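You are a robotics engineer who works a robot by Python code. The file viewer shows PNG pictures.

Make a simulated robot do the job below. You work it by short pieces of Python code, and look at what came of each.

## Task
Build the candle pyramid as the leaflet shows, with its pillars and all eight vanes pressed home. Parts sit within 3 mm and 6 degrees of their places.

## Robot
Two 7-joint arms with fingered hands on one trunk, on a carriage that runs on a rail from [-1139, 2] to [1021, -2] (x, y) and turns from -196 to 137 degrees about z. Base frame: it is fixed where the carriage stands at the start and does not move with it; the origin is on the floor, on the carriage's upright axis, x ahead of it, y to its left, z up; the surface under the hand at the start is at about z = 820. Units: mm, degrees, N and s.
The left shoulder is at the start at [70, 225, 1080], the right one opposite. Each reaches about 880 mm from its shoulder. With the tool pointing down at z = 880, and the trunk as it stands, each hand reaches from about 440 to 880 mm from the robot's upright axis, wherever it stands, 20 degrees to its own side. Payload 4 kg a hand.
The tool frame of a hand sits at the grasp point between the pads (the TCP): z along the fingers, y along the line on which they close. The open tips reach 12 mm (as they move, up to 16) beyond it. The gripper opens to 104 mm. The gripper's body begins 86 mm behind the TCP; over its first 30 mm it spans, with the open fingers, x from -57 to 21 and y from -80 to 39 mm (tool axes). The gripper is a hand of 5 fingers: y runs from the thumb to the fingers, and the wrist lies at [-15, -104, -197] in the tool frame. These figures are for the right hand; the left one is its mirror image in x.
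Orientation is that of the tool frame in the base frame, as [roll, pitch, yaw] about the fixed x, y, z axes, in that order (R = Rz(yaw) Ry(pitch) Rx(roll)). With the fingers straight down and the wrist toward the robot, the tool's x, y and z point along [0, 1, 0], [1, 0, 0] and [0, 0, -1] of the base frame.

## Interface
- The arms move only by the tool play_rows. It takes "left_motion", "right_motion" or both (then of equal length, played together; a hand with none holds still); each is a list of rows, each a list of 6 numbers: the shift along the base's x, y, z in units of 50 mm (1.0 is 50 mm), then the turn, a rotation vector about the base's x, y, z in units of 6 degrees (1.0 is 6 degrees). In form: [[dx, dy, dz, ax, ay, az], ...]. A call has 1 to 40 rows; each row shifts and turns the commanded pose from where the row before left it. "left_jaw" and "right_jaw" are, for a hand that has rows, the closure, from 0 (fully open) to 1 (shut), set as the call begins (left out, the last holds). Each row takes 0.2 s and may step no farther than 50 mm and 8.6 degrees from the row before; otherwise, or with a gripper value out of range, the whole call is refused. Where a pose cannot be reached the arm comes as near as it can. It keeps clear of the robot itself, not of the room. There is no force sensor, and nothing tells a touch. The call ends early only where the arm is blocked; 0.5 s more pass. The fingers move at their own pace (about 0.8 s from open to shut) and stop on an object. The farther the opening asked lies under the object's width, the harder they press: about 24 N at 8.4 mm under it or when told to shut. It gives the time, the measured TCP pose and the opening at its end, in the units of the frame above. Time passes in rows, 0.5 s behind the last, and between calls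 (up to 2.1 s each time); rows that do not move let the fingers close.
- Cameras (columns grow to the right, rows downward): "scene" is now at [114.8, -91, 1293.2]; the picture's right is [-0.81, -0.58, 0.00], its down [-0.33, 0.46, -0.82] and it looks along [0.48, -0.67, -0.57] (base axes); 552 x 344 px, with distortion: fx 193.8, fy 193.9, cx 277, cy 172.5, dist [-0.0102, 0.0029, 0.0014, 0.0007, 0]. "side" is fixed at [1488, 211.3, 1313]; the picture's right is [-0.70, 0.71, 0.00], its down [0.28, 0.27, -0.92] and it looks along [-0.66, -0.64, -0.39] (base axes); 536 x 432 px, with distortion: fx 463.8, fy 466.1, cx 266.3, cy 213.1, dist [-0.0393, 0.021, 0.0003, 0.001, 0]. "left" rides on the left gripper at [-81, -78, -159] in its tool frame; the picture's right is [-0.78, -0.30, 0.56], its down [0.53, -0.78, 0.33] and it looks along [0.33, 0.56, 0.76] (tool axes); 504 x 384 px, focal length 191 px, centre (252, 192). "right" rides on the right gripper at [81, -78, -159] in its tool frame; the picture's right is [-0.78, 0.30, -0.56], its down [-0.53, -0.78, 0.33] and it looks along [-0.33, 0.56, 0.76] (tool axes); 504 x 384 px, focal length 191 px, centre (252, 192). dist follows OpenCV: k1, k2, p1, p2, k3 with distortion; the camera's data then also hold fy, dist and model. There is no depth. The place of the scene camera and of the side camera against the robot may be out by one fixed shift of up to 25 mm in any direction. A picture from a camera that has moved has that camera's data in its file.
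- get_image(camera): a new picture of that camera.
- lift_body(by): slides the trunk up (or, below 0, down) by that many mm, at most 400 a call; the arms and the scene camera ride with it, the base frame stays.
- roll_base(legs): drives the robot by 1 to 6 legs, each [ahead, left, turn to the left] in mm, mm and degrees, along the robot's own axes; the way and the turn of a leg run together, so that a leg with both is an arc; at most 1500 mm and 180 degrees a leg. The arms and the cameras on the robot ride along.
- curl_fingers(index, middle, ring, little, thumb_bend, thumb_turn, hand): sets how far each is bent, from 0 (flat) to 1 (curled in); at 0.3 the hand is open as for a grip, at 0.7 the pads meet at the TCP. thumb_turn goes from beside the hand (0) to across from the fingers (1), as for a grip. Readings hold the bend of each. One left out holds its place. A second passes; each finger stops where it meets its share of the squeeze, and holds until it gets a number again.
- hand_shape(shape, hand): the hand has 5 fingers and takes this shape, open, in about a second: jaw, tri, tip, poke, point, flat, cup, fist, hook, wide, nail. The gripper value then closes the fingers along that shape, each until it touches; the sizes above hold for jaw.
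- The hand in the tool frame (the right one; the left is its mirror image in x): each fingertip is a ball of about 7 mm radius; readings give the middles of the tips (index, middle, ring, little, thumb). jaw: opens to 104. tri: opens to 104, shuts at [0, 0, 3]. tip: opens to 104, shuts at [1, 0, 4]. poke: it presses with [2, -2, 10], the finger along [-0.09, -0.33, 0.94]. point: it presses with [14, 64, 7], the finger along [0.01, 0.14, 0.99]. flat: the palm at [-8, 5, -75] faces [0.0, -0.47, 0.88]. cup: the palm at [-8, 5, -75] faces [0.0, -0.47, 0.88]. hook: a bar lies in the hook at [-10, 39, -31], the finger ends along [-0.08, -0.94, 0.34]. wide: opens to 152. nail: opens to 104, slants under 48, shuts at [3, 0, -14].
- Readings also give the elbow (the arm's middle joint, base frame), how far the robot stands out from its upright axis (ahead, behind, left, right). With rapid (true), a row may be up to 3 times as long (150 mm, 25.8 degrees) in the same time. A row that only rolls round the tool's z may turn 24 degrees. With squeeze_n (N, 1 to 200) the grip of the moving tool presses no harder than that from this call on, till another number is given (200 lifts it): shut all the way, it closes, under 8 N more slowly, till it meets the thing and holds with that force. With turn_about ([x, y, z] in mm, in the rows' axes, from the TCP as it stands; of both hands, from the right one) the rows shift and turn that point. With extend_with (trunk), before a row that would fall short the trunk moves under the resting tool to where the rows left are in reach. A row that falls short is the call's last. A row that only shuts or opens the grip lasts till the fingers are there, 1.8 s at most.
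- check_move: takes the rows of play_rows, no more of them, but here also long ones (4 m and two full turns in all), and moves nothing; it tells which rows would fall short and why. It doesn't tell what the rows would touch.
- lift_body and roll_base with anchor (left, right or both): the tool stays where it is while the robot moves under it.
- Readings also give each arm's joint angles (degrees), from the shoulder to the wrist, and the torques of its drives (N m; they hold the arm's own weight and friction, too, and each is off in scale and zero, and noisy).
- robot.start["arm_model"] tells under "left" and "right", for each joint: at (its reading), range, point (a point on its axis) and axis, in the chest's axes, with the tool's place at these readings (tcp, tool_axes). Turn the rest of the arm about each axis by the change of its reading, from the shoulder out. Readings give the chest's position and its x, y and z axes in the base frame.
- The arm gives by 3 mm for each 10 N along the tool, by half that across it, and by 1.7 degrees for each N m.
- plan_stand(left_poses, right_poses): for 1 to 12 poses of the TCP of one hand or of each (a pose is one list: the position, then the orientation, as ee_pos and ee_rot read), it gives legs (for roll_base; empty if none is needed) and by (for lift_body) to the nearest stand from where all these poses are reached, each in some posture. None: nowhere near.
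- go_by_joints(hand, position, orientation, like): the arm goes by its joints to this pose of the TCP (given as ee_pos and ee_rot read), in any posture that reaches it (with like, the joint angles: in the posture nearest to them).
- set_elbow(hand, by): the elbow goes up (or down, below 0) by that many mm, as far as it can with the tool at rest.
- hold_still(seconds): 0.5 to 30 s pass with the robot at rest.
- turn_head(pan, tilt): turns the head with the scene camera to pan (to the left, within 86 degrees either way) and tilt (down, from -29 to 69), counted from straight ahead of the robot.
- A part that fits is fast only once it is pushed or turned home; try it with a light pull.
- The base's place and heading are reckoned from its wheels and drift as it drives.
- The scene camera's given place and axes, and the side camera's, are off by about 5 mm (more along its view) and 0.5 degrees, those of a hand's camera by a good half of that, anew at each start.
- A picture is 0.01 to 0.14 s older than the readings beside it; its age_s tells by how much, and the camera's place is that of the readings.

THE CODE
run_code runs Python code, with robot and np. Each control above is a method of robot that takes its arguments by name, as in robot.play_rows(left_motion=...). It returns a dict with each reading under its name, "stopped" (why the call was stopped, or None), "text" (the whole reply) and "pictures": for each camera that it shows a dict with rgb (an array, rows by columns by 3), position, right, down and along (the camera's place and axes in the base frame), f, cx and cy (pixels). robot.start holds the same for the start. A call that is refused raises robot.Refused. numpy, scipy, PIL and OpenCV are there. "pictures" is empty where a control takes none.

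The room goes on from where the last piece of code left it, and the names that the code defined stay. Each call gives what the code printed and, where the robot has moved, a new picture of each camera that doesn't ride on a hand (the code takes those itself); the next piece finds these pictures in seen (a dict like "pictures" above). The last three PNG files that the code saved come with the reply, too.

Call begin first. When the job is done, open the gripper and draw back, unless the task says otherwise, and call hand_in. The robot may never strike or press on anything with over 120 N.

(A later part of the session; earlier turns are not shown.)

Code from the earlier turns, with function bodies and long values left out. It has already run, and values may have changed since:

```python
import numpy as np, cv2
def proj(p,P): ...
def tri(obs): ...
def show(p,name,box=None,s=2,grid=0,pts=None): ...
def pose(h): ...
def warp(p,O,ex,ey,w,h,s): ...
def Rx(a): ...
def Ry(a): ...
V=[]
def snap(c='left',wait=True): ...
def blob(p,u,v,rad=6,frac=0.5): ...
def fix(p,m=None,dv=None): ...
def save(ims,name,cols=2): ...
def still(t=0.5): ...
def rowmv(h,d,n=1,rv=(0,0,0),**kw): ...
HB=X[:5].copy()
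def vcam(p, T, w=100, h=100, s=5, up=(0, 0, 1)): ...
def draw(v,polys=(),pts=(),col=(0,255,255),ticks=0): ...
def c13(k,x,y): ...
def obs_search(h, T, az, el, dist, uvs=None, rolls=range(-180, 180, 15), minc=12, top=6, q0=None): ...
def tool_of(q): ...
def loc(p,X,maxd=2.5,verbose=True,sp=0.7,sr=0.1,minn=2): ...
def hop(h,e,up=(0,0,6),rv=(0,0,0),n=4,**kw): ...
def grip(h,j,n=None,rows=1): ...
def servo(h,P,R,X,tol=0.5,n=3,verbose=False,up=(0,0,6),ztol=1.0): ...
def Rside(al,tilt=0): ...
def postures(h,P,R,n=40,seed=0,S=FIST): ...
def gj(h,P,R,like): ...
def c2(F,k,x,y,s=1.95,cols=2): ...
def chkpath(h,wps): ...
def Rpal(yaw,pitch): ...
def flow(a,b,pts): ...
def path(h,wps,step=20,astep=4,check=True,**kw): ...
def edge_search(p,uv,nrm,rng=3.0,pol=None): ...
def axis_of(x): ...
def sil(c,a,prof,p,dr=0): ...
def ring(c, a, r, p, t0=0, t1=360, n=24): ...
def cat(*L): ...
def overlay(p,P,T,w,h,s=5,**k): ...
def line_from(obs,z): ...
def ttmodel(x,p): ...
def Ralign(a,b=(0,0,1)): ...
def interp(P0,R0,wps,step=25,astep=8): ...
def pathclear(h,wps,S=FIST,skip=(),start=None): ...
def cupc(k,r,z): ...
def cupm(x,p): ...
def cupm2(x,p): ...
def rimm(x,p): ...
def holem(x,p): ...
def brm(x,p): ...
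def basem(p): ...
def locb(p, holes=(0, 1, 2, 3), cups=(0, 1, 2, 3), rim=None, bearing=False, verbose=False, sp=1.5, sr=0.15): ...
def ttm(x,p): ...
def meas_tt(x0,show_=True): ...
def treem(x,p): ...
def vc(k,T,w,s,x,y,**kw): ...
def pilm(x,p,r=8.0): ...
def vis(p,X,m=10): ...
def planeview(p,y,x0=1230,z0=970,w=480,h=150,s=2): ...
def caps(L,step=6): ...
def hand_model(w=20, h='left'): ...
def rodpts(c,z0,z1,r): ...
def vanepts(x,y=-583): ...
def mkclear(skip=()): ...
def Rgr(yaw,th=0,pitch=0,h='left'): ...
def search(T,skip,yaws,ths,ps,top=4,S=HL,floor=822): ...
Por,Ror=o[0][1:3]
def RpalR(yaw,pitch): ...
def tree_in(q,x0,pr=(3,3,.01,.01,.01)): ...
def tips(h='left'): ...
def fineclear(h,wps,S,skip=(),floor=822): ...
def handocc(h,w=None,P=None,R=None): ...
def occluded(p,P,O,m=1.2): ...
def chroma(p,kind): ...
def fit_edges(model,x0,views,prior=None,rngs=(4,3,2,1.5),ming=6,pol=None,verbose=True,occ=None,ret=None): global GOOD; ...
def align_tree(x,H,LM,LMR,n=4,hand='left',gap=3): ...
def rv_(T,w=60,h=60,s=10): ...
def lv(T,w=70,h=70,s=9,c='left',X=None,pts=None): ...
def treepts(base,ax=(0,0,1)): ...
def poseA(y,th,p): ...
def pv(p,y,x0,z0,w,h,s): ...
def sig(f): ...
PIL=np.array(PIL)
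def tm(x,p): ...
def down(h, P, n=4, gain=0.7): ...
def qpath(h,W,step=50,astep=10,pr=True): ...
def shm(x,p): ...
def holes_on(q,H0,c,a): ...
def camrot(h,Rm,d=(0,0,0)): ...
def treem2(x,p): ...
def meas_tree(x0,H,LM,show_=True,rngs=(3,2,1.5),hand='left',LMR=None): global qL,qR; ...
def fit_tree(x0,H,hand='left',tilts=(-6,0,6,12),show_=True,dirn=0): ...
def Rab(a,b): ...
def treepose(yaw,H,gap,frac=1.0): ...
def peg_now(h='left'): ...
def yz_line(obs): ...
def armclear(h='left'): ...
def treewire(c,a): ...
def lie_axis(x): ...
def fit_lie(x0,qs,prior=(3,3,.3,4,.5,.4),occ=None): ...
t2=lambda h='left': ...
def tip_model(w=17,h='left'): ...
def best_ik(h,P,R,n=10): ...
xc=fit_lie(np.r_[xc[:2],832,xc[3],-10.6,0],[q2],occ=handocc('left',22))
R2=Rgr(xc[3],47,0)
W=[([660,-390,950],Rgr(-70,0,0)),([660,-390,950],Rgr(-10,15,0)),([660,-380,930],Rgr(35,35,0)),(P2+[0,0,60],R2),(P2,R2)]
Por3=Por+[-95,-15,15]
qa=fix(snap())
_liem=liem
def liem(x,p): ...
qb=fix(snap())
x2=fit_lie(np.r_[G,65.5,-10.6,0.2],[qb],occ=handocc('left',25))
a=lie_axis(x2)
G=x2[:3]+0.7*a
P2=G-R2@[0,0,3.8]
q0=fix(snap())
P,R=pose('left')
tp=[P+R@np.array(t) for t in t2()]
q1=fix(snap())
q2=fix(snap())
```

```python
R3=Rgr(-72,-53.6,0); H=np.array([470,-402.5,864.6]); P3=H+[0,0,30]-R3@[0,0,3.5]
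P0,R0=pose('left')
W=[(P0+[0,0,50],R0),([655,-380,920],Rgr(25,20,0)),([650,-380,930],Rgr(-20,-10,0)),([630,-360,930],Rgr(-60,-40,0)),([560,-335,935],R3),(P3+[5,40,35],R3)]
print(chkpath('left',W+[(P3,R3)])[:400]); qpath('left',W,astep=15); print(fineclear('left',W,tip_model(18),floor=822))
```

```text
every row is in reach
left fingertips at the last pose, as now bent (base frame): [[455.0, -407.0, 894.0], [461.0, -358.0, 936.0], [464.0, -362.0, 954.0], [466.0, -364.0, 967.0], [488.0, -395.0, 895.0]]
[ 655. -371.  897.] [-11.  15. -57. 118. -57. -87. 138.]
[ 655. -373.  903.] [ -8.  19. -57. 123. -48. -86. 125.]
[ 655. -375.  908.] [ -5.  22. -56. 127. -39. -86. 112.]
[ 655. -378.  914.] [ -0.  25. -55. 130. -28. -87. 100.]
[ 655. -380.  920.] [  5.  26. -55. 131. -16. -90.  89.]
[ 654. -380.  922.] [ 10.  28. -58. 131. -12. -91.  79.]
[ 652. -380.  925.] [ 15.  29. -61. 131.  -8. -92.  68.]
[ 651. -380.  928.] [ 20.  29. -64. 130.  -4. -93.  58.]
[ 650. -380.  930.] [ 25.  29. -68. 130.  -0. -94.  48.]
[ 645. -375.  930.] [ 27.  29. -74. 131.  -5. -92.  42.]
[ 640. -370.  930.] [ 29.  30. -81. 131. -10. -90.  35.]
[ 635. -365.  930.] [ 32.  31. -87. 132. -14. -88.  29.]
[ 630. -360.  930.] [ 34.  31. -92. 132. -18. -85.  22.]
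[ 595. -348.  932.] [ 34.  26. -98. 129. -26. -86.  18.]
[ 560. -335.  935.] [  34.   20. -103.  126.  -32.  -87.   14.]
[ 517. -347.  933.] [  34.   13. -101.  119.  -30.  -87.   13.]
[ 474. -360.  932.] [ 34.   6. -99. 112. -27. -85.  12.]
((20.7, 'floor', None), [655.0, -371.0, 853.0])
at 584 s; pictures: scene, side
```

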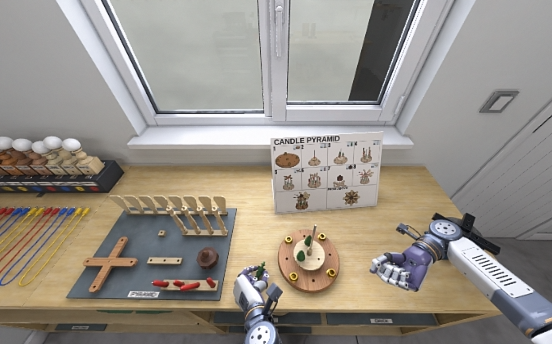

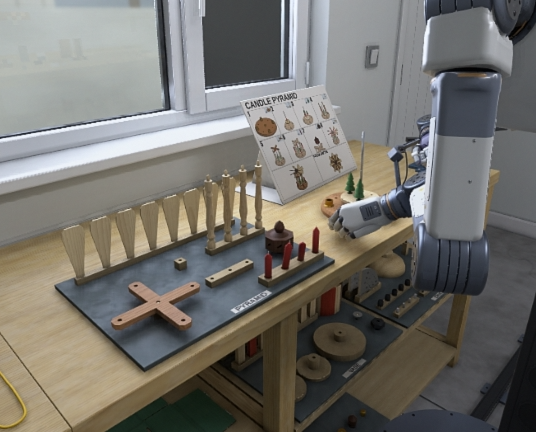

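```python
path('left',W,step=14,astep=4); still(); print(t2())
qL=loc(snap(),HB[:4],minn=1,maxd=4,sp=1.5); qR=loc(snap('right'),HB[1:3],minn=1,maxd=6,sp=2.5)
Pt,Rt=tool_of(qL)
save([draw(vcam(q,(Pt+H)/2,150,150,6),pts=[H,*HB[:4]]) for q in (qL,qR)],'a'); save([show(q,None,s=1.9) for q in (qL,qR)],'b')
```

```text
left at [ 474.3 -357.9  932.4] err [0.17 1.92 0.72] q [34.5, 6.0, -99.0, 111.5, -27.2, -85.6, 12.2] elbow [834.4, -260.7, 1031.2] tips [[0.2, 17.5, 4.3], [8.1, -4.0, -57.5], [0.1, -18.2, 2.8]]
[[0.2, 17.5, 4.3], [0.1, -18.2, 2.8]]
loc n 4 dv [ 0.77  0.2   0.25 -0.07 -0.08  0.02] res [1.72 0.04 0.05 0.06]
loc n 2 dv [ 0.62 -1.88  3.23  0.04 -0.05 -0.04] res [0.04 2.32]
at 597 s; pictures: scene, side, a.png, b.png
```

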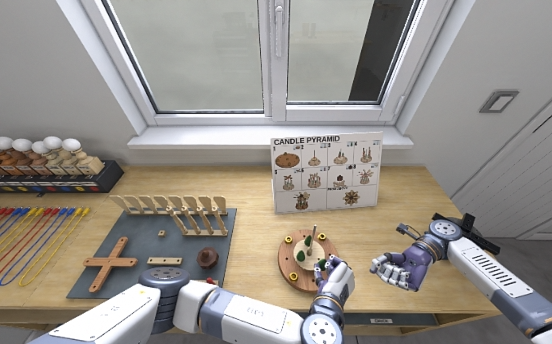

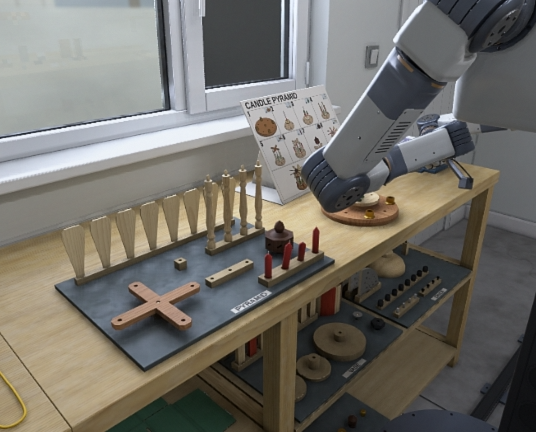

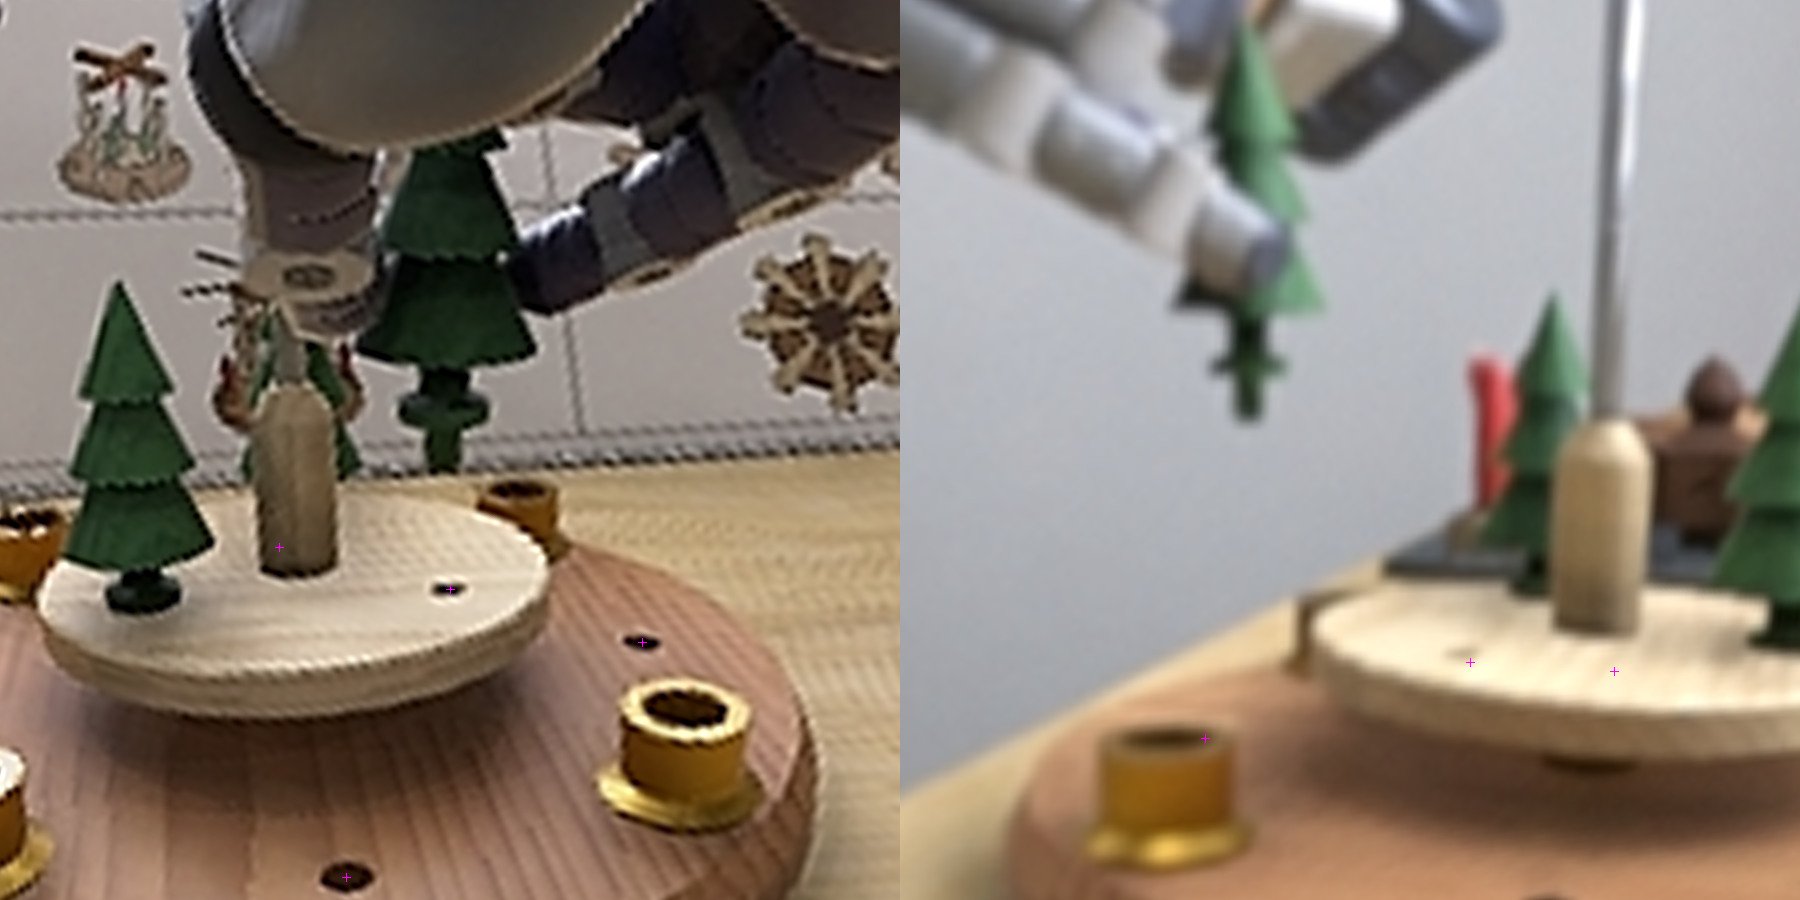

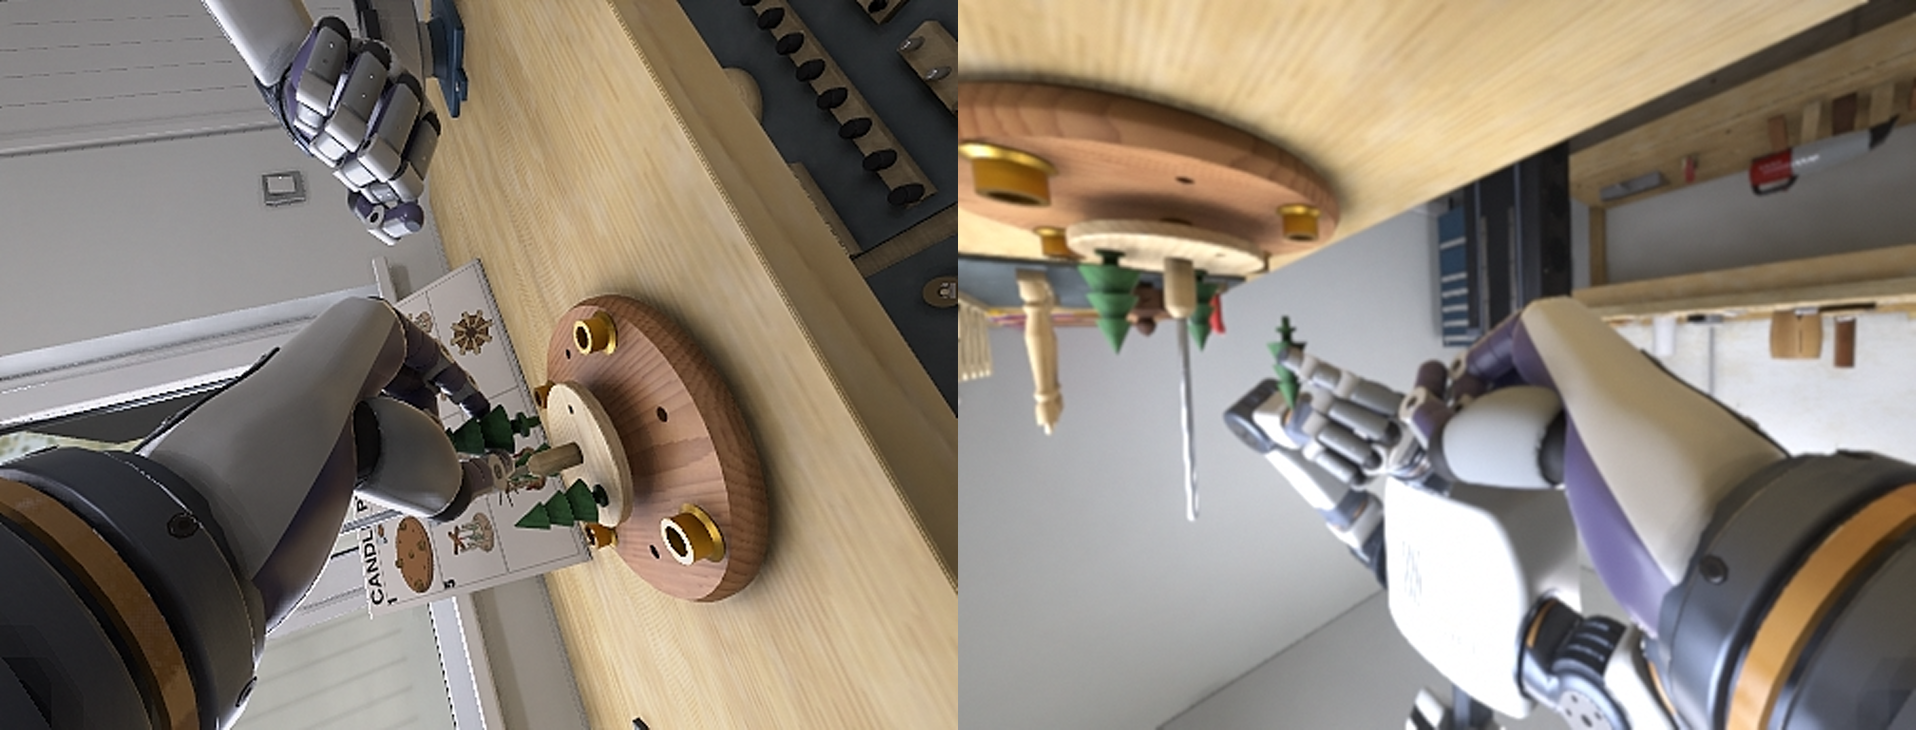

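```python
def views(LML,LMR_):
    global qL,qR
    qL=loc(snap(),LML,minn=1,maxd=4,sp=1.5,verbose=False); qR=loc(snap('right'),LMR_,minn=1,maxd=6,sp=2.5,verbose=False); return qL,qR
views(HB[1:4],HB[1:2])
ob=[]
for q in(qL,qR):
    u,v=proj(q,H+[0,0.5,1])[0]; b=blob(q,u,v,4); print(u,v,b); ob.append((q,b[0],b[1]))
Ht=tri(ob); print(Ht)
```

```text
299.26539433343555 214.83669752601267 (np.float64(299.9842767295659), np.float64(215.13993710607707), np.float64(6.2352940895328715))
136.66183989119838 133.72739782763838 (np.float64(134.561999975843), np.float64(139.052000007578), np.float64(17.8571425114796))
(array([ 471.68, -402.6 ,  868.33]), [3.6, 3.6])
at 597 s; pictures: none, as the robot has not moved
```

```python
def hole_in(q,H,r=3.3,srch=4,s=8):
    # dark spot near H, found in an upright view; returns ray as (camera dict,u,v)
    v=vcam(q,H,30,30,s); g=v['rgb'].astype(np.float32).mean(2); el=abs(v['along'][2])
    px=np.linalg.norm(np.array(H)-q['position'])/191
    sx=max(r*.5,px*.6)*s; sy=max(r*.5*el,px*.6)*s
    d=cv2.GaussianBlur(g,(0,0),sigmaX=sx,sigmaY=sy)-cv2.GaussianBlur(g,(0,0),sigmaX=sx*1.8,sigmaY=sy*1.8)
    c=int(15*s); k=int(srch*s); w=d[c-k:c+k+1,c-k:c+k+1]; j,i=np.unravel_index(w.argmin(),w.shape)
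    return v,float(c-k+i),float(c-k+j)
ob=[hole_in(q,H+[0,0.5,1]) for q in (qL,qR)]; Ht,e=tri(ob); print(Ht,e,[o[1:] for o in ob])
def fit_tree2(x0,H,show_=True,rngs=(3,2,1.5),hand='left',w=18):
    P,R=tool_of(qL if hand=='left' else qR); S=tip_model(w,hand); S=S[np.linalg.norm(S[:,:3]-[-81 if hand=='left' else 81,-78,-159],axis=1)>50]; O=np.c_[P+S[:,:3]@R.T,S[:,3]]
    vs=[chroma(qL,'green'),qR]; vs[0]['pol']=(-1,0,0)
    x=fit_edges(treelow,np.r_[x0[:5],0,0],vs,prior=[3,3,3,5,5,.5,.5],rngs=rngs,pol=(1,.6,1),occ=O); print('peg - hole',x[:3]-H,'tilt',x[3:5])
    if show_: save([overlay(p,np.r_[treelow(x,p)[0][g],[H]],x[:3]+[0,0,22],100,100,9) for p,g in zip((qL,qR),GOOD)],'a')
    return x
def treelow(x,p):
    a=axis_of(x); c=x[:3]; dr=x[5] if p['cam']=='left' else x[6]
    prof=[(z,13-(z-18.5)*.38+dr) for z in(21,23,25,27,29)]+[(z,10.8-(z-34.3)*.44+dr) for z in(37,40,43)]+[(z,7.7-(z-47.5)*.385+dr) for z in(51,54,57,60,63)]
    prof+=[(z,2.9+dr) for z in(1.5,2.5,3.5,4.5)]+[(9.3,6.6+dr)]
    return cat(sil(c,a,prof,p),ring(c,a,2.6,p,-30,30,3) if p['position'][2]>c[2] else ring(c,a,2.6,p,150,210,3),ring(c+a*18.5,a,13,p,45,70,3),ring(c+a*18.5,a,13,p,-70,-45,3))
Pt,Rt=tool_of(qL); x=fit_tree2(np.r_[Pt+Rt@[0,0,3.5]-[0,0,29.5],0,0],Ht)
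```

```text
[ 470.65 -401.11  865.37] [0.2, 0.2] [(116.0, 126.0), (115.0, 119.0)]
fit [ 475.36 -362.02  902.52   -2.24    0.53   -0.58   -0.51] sd [0.12 0.15 0.1  0.32 0.26 0.09 0.09] ['30/45 med 0.28', '38/45 med 0.19']
peg - hole [ 4.71 39.09 37.15] tilt [-2.24  0.53]
at 597 s; pictures: a.png
```

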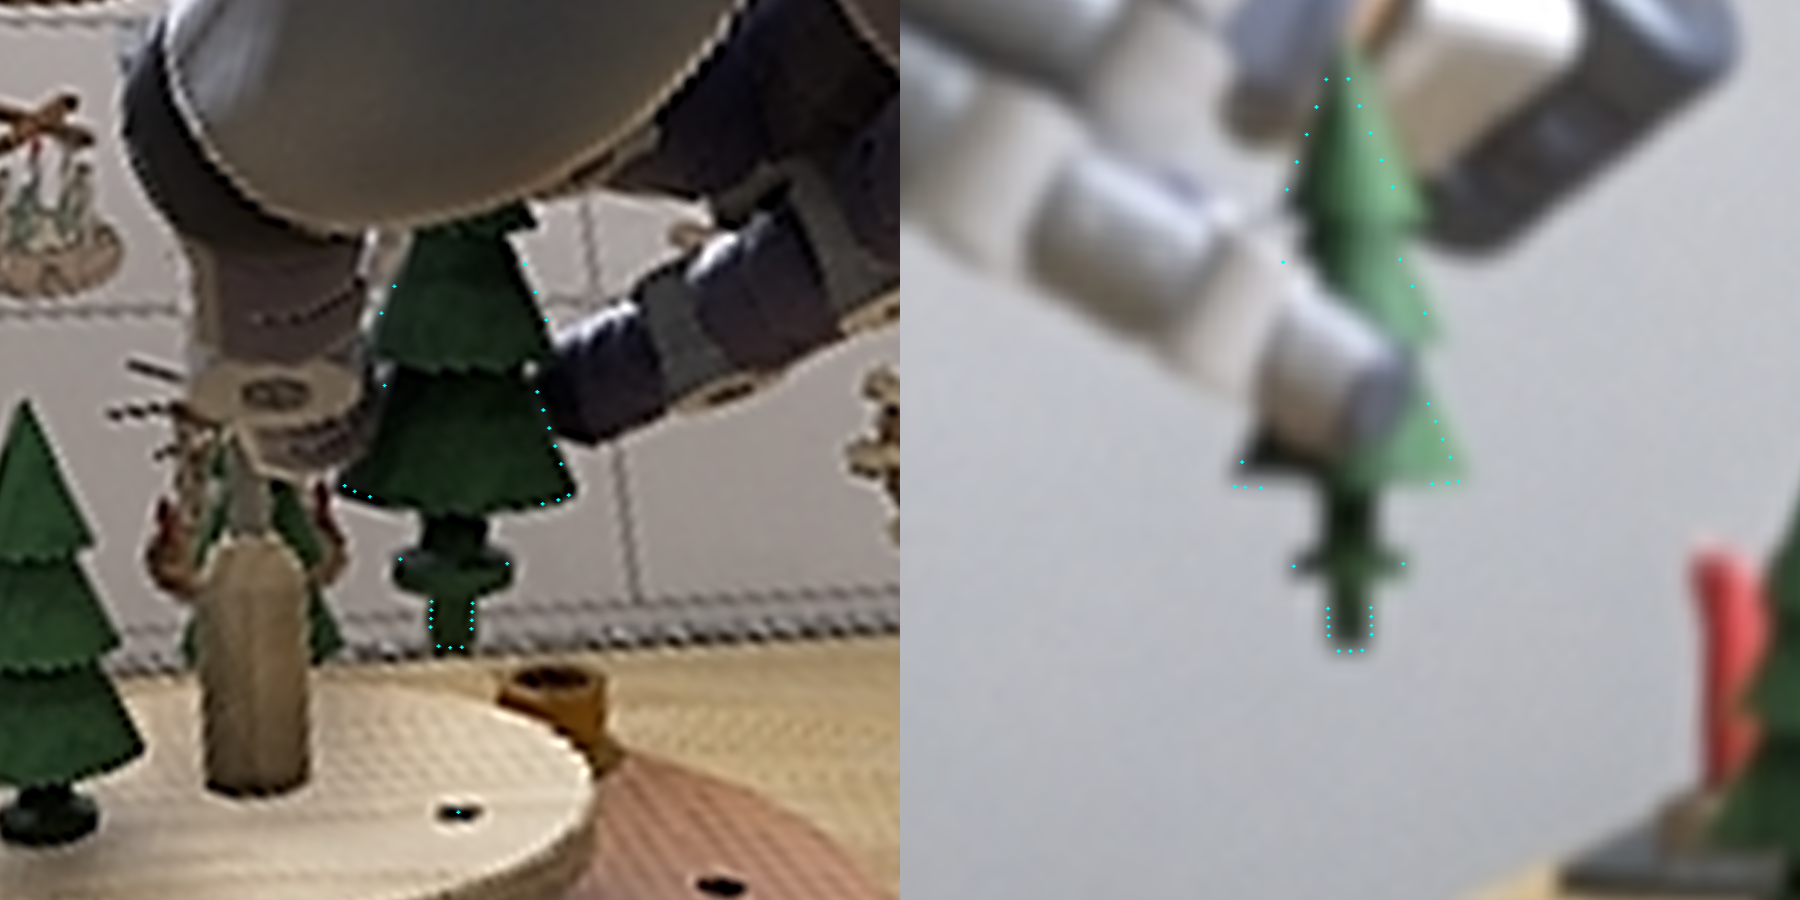

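```python
H=Ht; tb=Rt.T@(x[:3]-Pt); ta=Rt.T@axis_of(x)
R=Ry(3)@Rx(1)@pose('left')[1]; off=pose('left')[0]-Pt
P=H+[0,0,9]-R@tb+off
print(fineclear('left',[(P+[0,0,12],R),(P-[0,0,17],R)],tip_model(23)))
path('left',[(P+[0,0,14],R),(P,R)],step=6,astep=2); still()
def meas2(gap_guess=None,show_=False):
    views(HB[1:4],HB[1:2]); Pt,Rt=tool_of(qL); a=Rt@ta
    return fit_tree2(np.r_[Pt+Rt@tb,np.degrees(np.arctan(a[:2]/a[2]))],H,show_=show_,rngs=(2,1.5))
for i in range(4):
    x=meas2(); e=x[:3]-H-[0,0,3]
    if np.linalg.norm(e[:2])<0.45 and i>0: break
    hop('left',-e*[0.8,0.8,0.8],up=(0,0,5)); still()
x=meas2(show_=True)
```

```text
((14.1, 'disc', [-0.0, 23.0, 4.0]), [471.0, -398.0, 888.0])
left at [ 471.6 -399.6  902.8] err [ 0.32 -1.67 -1.8 ] q [35.8, 7.9, -96.8, 104.9, -25.9, -75.6, 17.1] elbow [849.7, -269.1, 1038.7] tips [[0.2, 17.5, 4.3], [8.1, -4.0, -57.5], [0.1, -18.2, 2.8]]
fit [ 471.67 -401.71  873.09    1.7    -0.68   -1.2    -0.5 ] sd [0.11 0.12 0.11 0.28 0.18 0.08 0.07] ['30/45 med 0.21', '30/45 med 0.10']
peg - hole [ 1.01 -0.6   7.72] tilt [ 1.7  -0.68]
fit [ 470.26 -401.07  870.16    1.61   -0.21   -1.13   -0.76] sd [0.12 0.12 0.11 0.28 0.19 0.08 0.08] ['31/45 med 0.27', '32/45 med 0.15']
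peg - hole [-0.39  0.04  4.79] tilt [ 1.61 -0.21]
fit [ 470.36 -401.08  870.2     1.64   -0.24   -1.21   -0.75] sd [0.12 0.12 0.11 0.27 0.2  0.08 0.08] ['31/45 med 0.18', '32/45 med 0.15']
peg - hole [-0.29  0.03  4.83] tilt [ 1.64 -0.24]
at 602 s; pictures: scene, side, a.png
```

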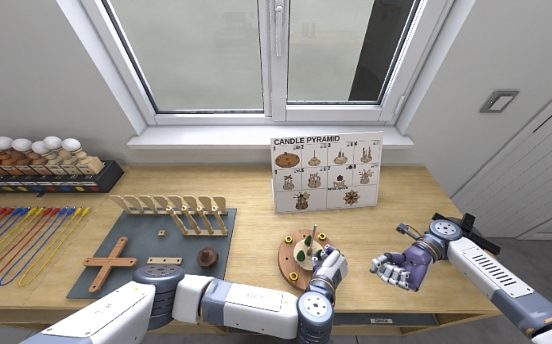

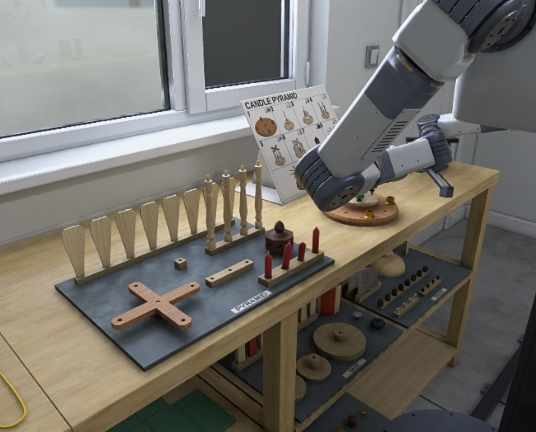

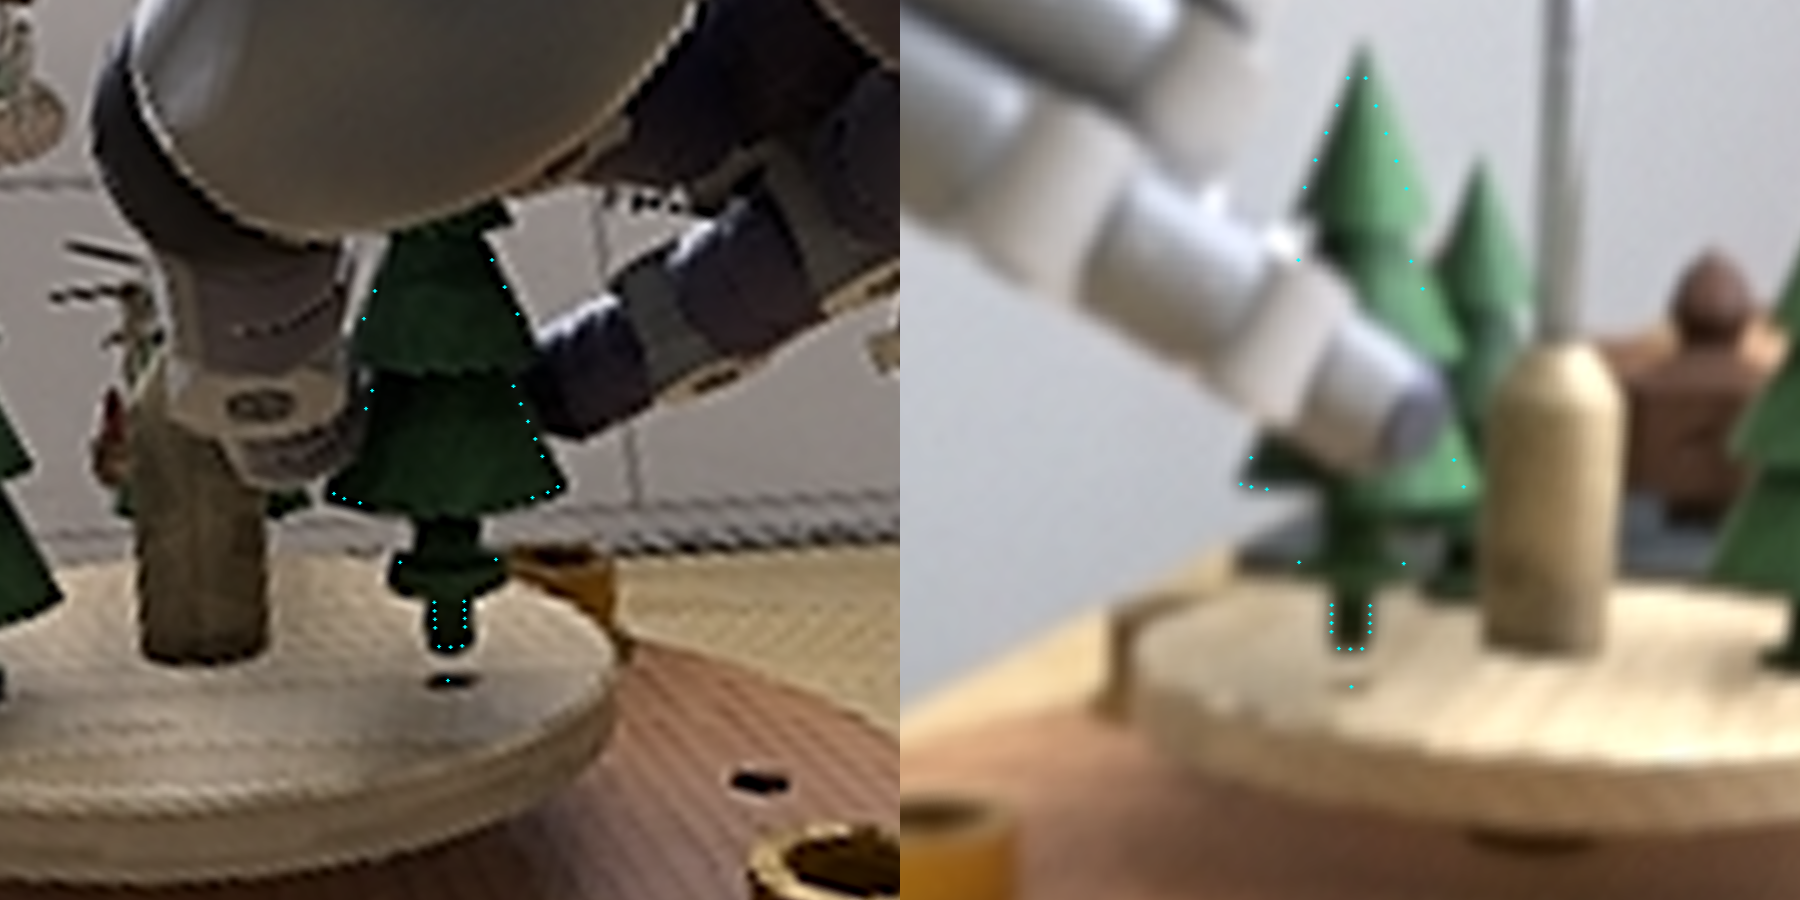

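```python
Pb=pose('left')[0]
rowmv('left',[0,0,-8],n=7); still(); print(pose('left')[0]-Pb,t2())
x=meas2(show_=True)
```

```text
[-1.7  0.4 -6. ] [[0.2, 17.5, 4.3], [-1.1, -18.3, 2.9]]
fit [ 469.66 -400.6   862.6     2.29   -0.07   -0.95   -0.33] sd [0.12 0.12 0.18 0.31 0.2  0.08 0.08] ['29/45 med 0.37', '28/45 med 0.23']
peg - hole [-0.99  0.51 -2.77] tilt [ 2.29 -0.07]
at 605 s; pictures: scene, side, a.png
```

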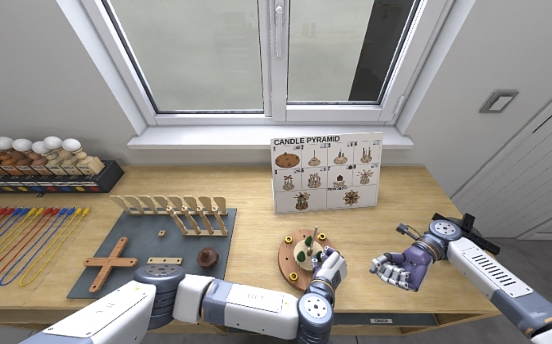

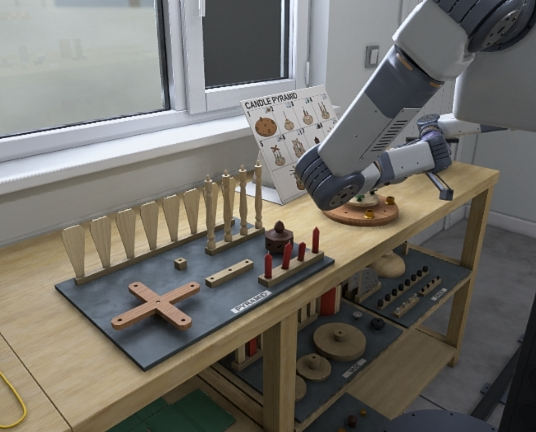

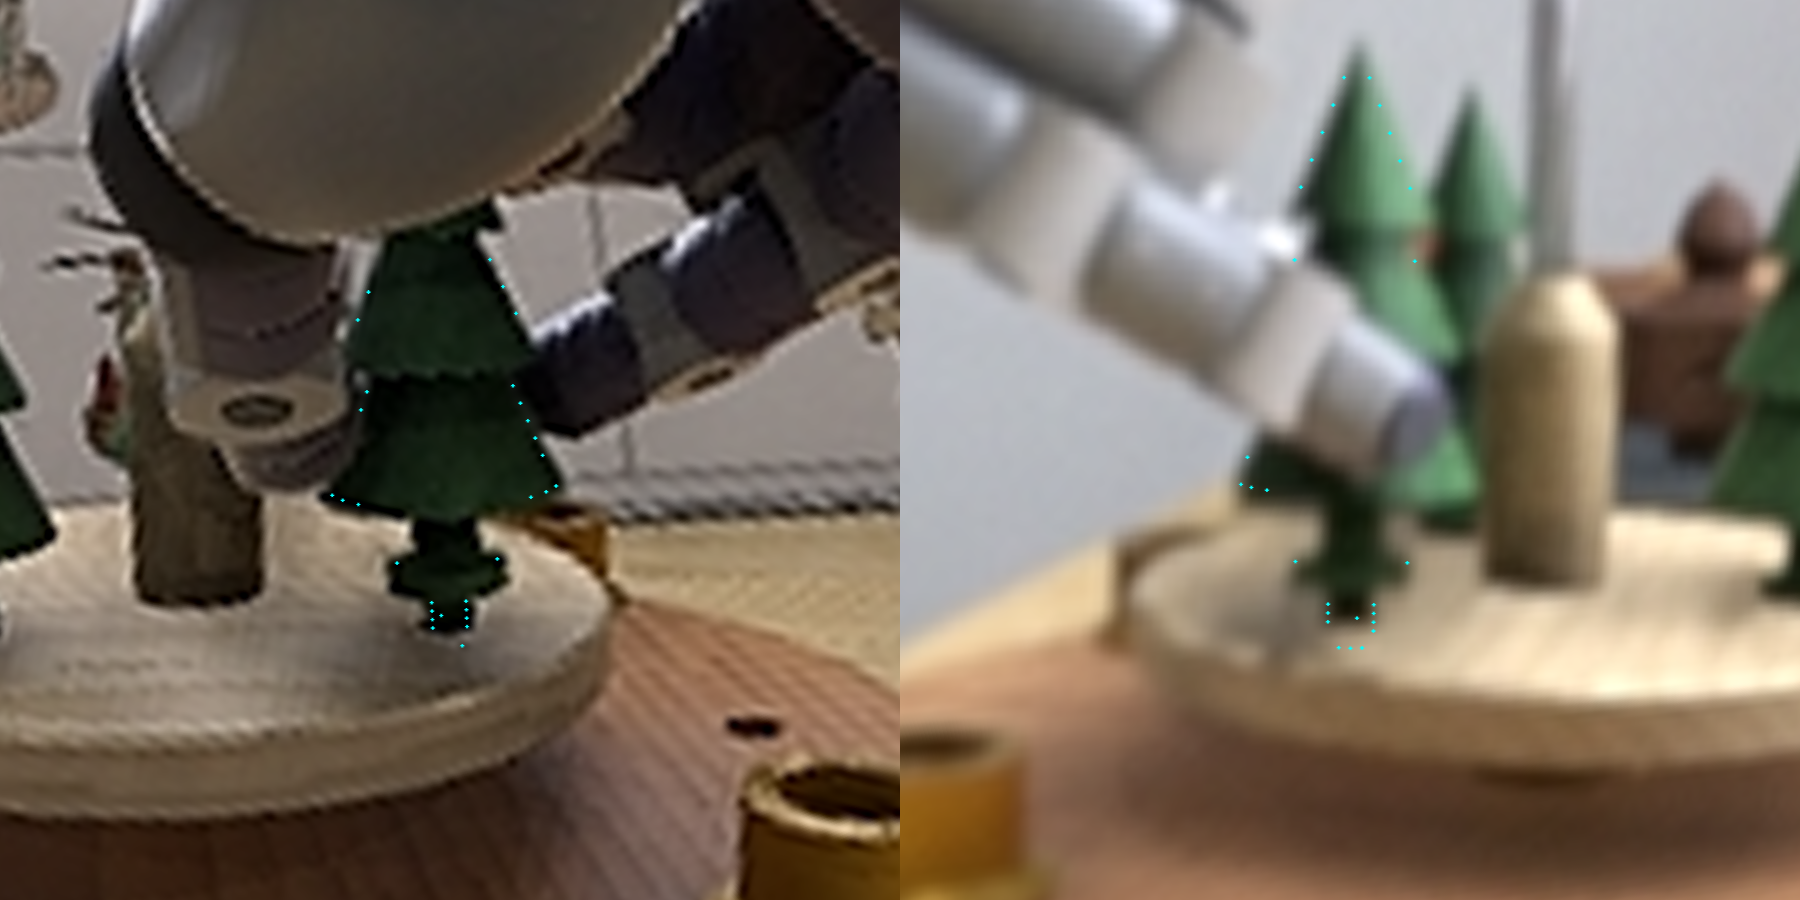

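```python
Pb=pose('left')[0]
rowmv('left',[0.7,-0.3,-2.5],n=4); still(); print(pose('left')[0]-Pb,t2()); x=meas2(); im1=[draw(vcam(q,H+[0,0,15],80,60,10)) for q in(qL,qR)]
rowmv('left',[0,0,-2.5],n=4); still(); print(pose('left')[0]-Pb,t2()); x=meas2(); im2=[draw(vcam(q,H+[0,0,15],80,60,10)) for q in(qL,qR)]
save(im1+im2,'a')
```

```text
[ 1.5 -0.4 -2.3] [[0.2, 17.5, 4.3], [0.4, -17.0, 3.0]]
fit [ 470.29 -401.26  859.62    2.67   -0.12   -0.83   -0.06] sd [0.22 0.2  0.14 0.44 0.26 0.1  0.09] ['24/45 med 0.30', '22/45 med 0.20']
peg - hole [-0.36 -0.15 -5.75] tilt [ 2.67 -0.12]
[ 0.8 -1.1 -5.8] [[0.2, 17.5, 4.3], [0.4, -17.0, 3.0]]
fit [ 469.27 -401.47  858.      2.85   -0.78   -0.54   -1.79] sd [0.25 0.2  0.13 0.5  0.3  0.1  0.12] ['20/45 med 0.31', '24/45 med 0.21']
peg - hole [-1.39 -0.36 -7.37] tilt [ 2.85 -0.78]
at 608 s; pictures: scene, side, a.png
```

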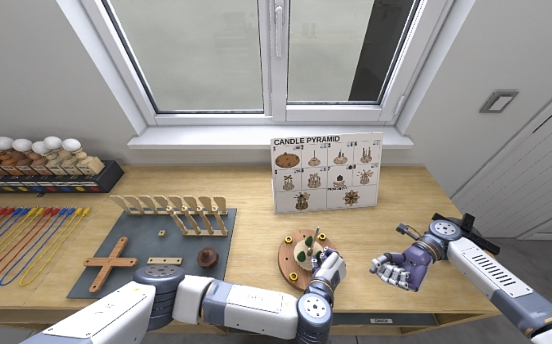

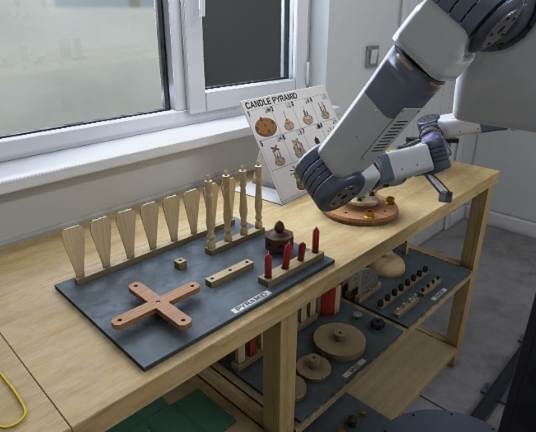

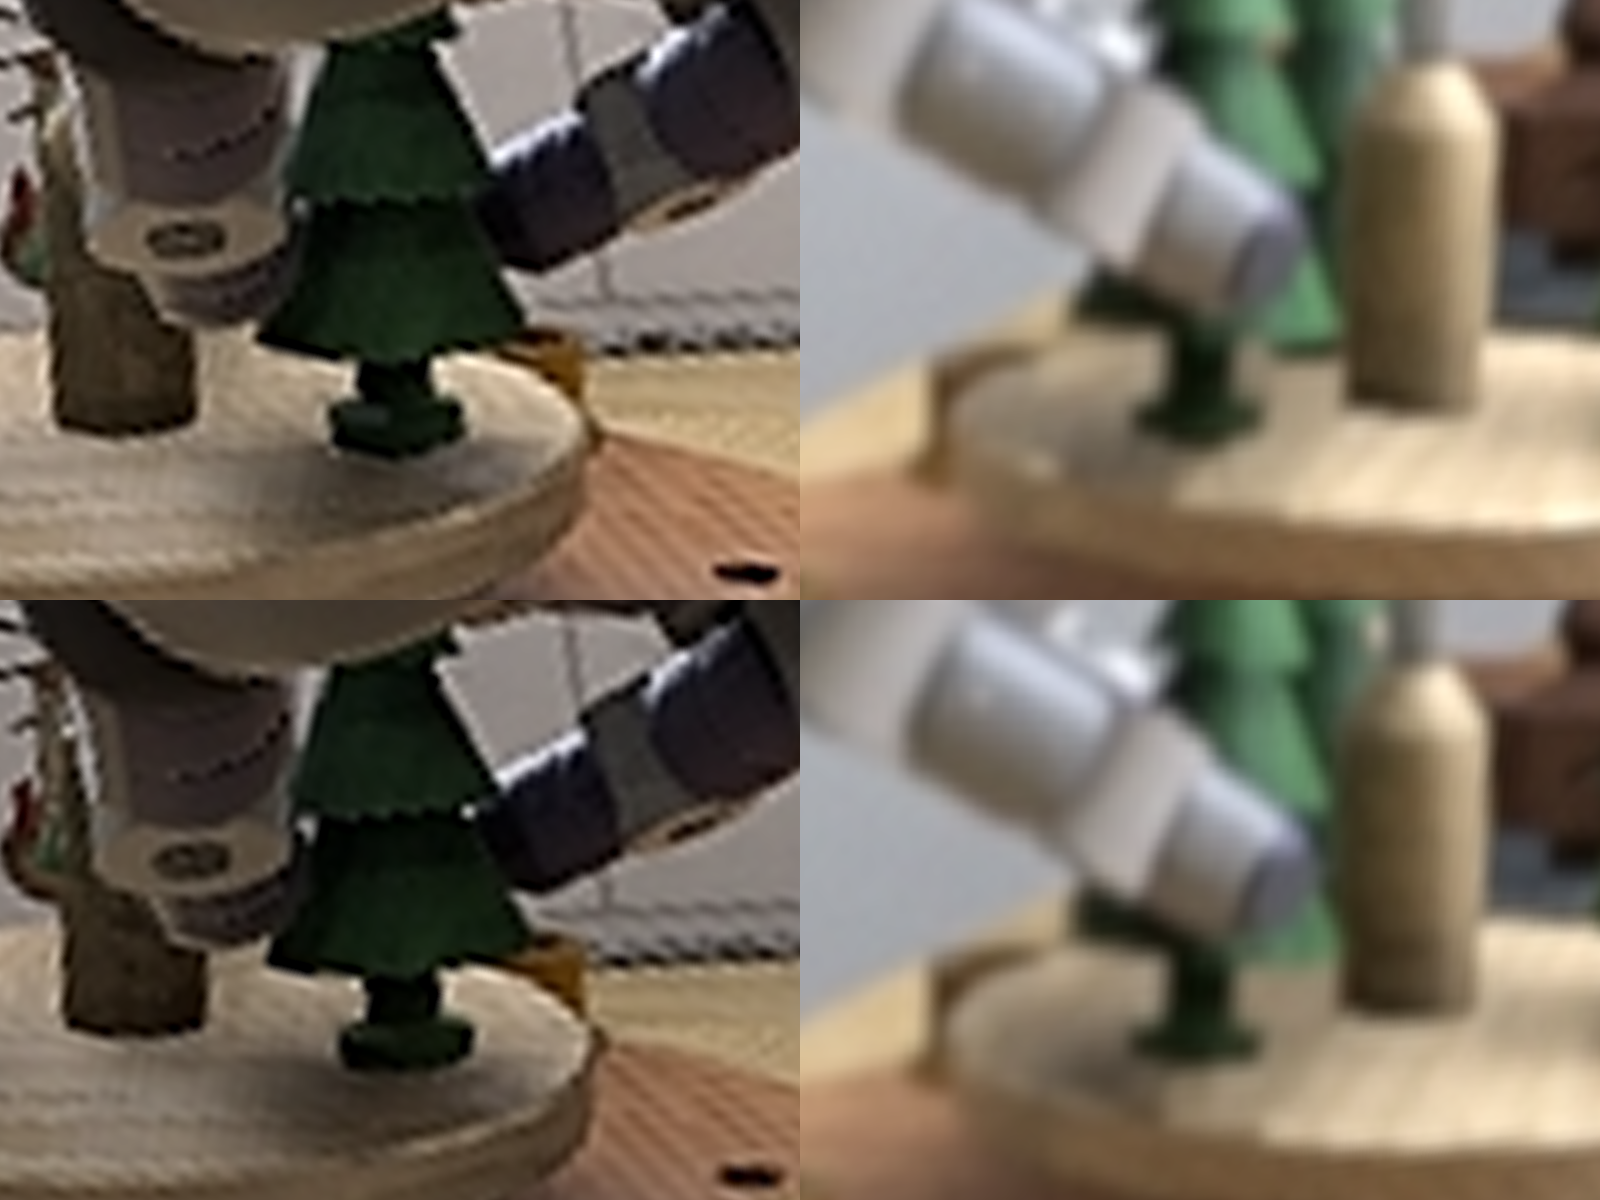

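```python
grip('left',0.80); grip('left',0.70)
P,R=pose('left'); d=-R[:,2]
path('left',[(P+d*25+[0,0,-3],R),(P+d*70,R)],step=6); still()
views(HB[1:4],HB[1:2])
save([draw(vcam(q,[498,-418,890],150,110,6)) for q in(qL,qR)],'a')
```

```text
gap 20.0 tips [[0.0, 19.0, 4.3], [7.7, -3.3, -56.8], [25.5, -4.8, -63.6], [36.5, -5.6, -69.4], [0.3, -18.3, 2.6]]
gap 29.6 tips [[-0.1, 22.9, 3.4], [8.4, -3.8, -47.7], [25.5, -5.9, -57.9], [35.9, -8.2, -61.8], [-0.3, -24.5, 3.5]]
left at [ 456.2 -345.5  929.1] err [ 0.16  0.05 -0.4 ] q [33.1, 3.9, -99.8, 109.9, -28.6, -85.1, 14.9] elbow [826.2, -255.0, 1028.6] tips [[-0.1, 22.9, 3.4], [8.6, -3.9, -46.9], [-0.3, -24.5, 3.5]]
at 613 s; pictures: scene, side, a.png
```

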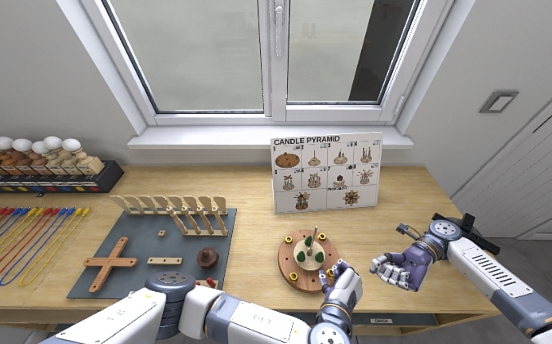

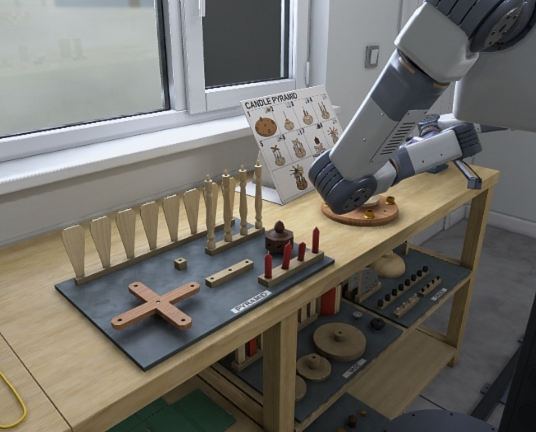

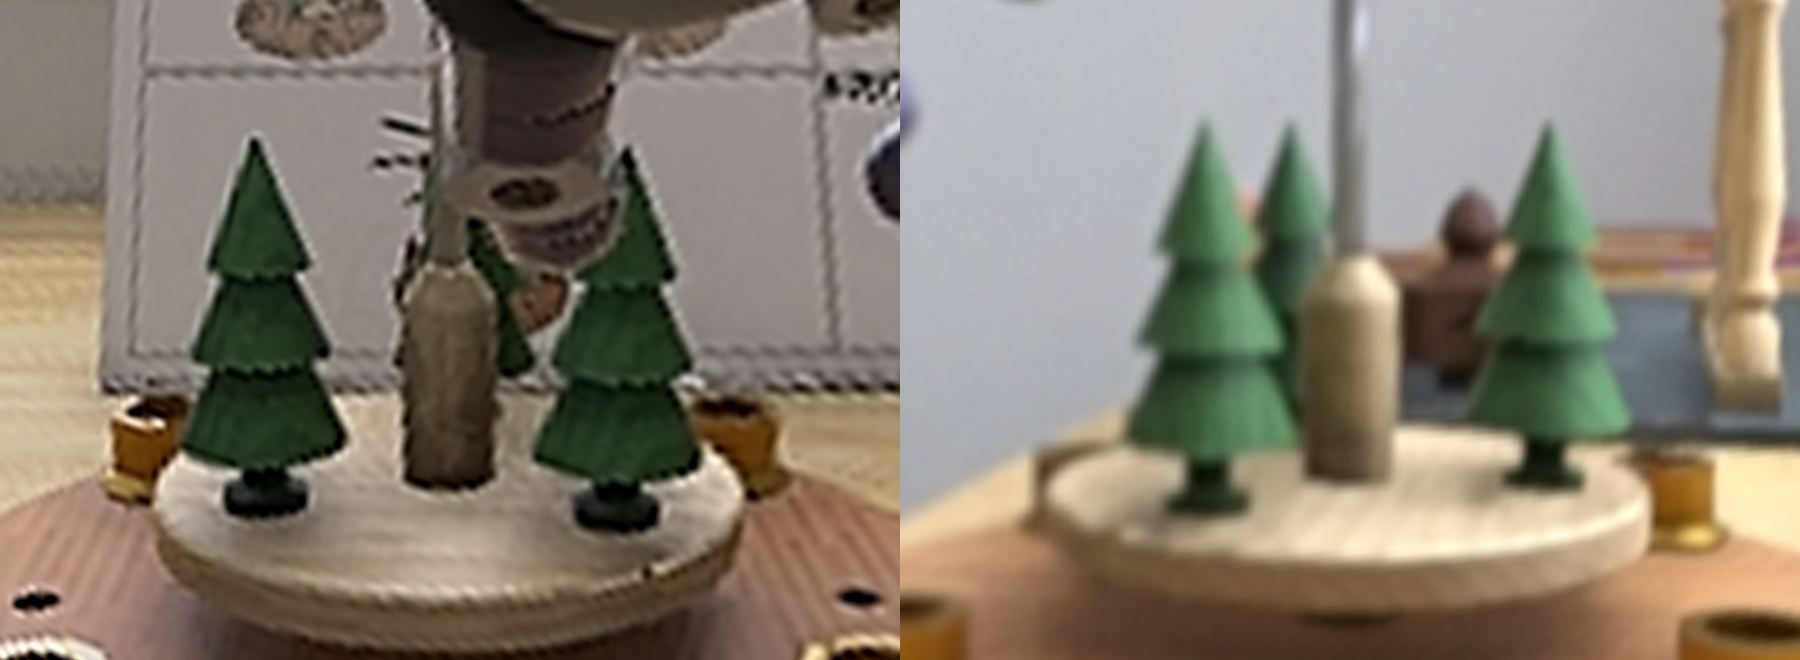

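```python
def axisview(q,c,w,z1,z0,s=8):
    c=np.r_[c[:2],z1]; d=c-q['position']; d[2]=0; d/=np.linalg.norm(d); r=np.cross(d,[0,0,1])
    im=warp(q,c-r*w/2,r,np.array([0,0,-1.]),w,z1-z0,s)
    for z in range(int(z0)//5*5+5,int(z1)+1,5):
        Y=int((z1-z)*s); cv2.line(im,(0,Y),(8 if z%10==0 else 4,Y),(255,255,0),1)
        if z%10==0: cv2.putText(im,str(z),(9,Y+4),0,0.4,(255,255,0),1)
    for t in range(-int(w/2)//5*5+5,int(w/2),5): X=int((t+w/2)*s); cv2.line(im,(X,0),(X,8 if t%10==0 else 4),(255,255,0),1)
    return im
q=fix(V[207]); save([axisview(q,PIL[k],44,1015,825,9) for k in range(4)]+[axisview(qR,PIL[3],44,1015,825,9)],'a',5); print(q['position'])
```

```text
[ 976.6  -380.93  974.93]
at 613 s; pictures: a.png
```

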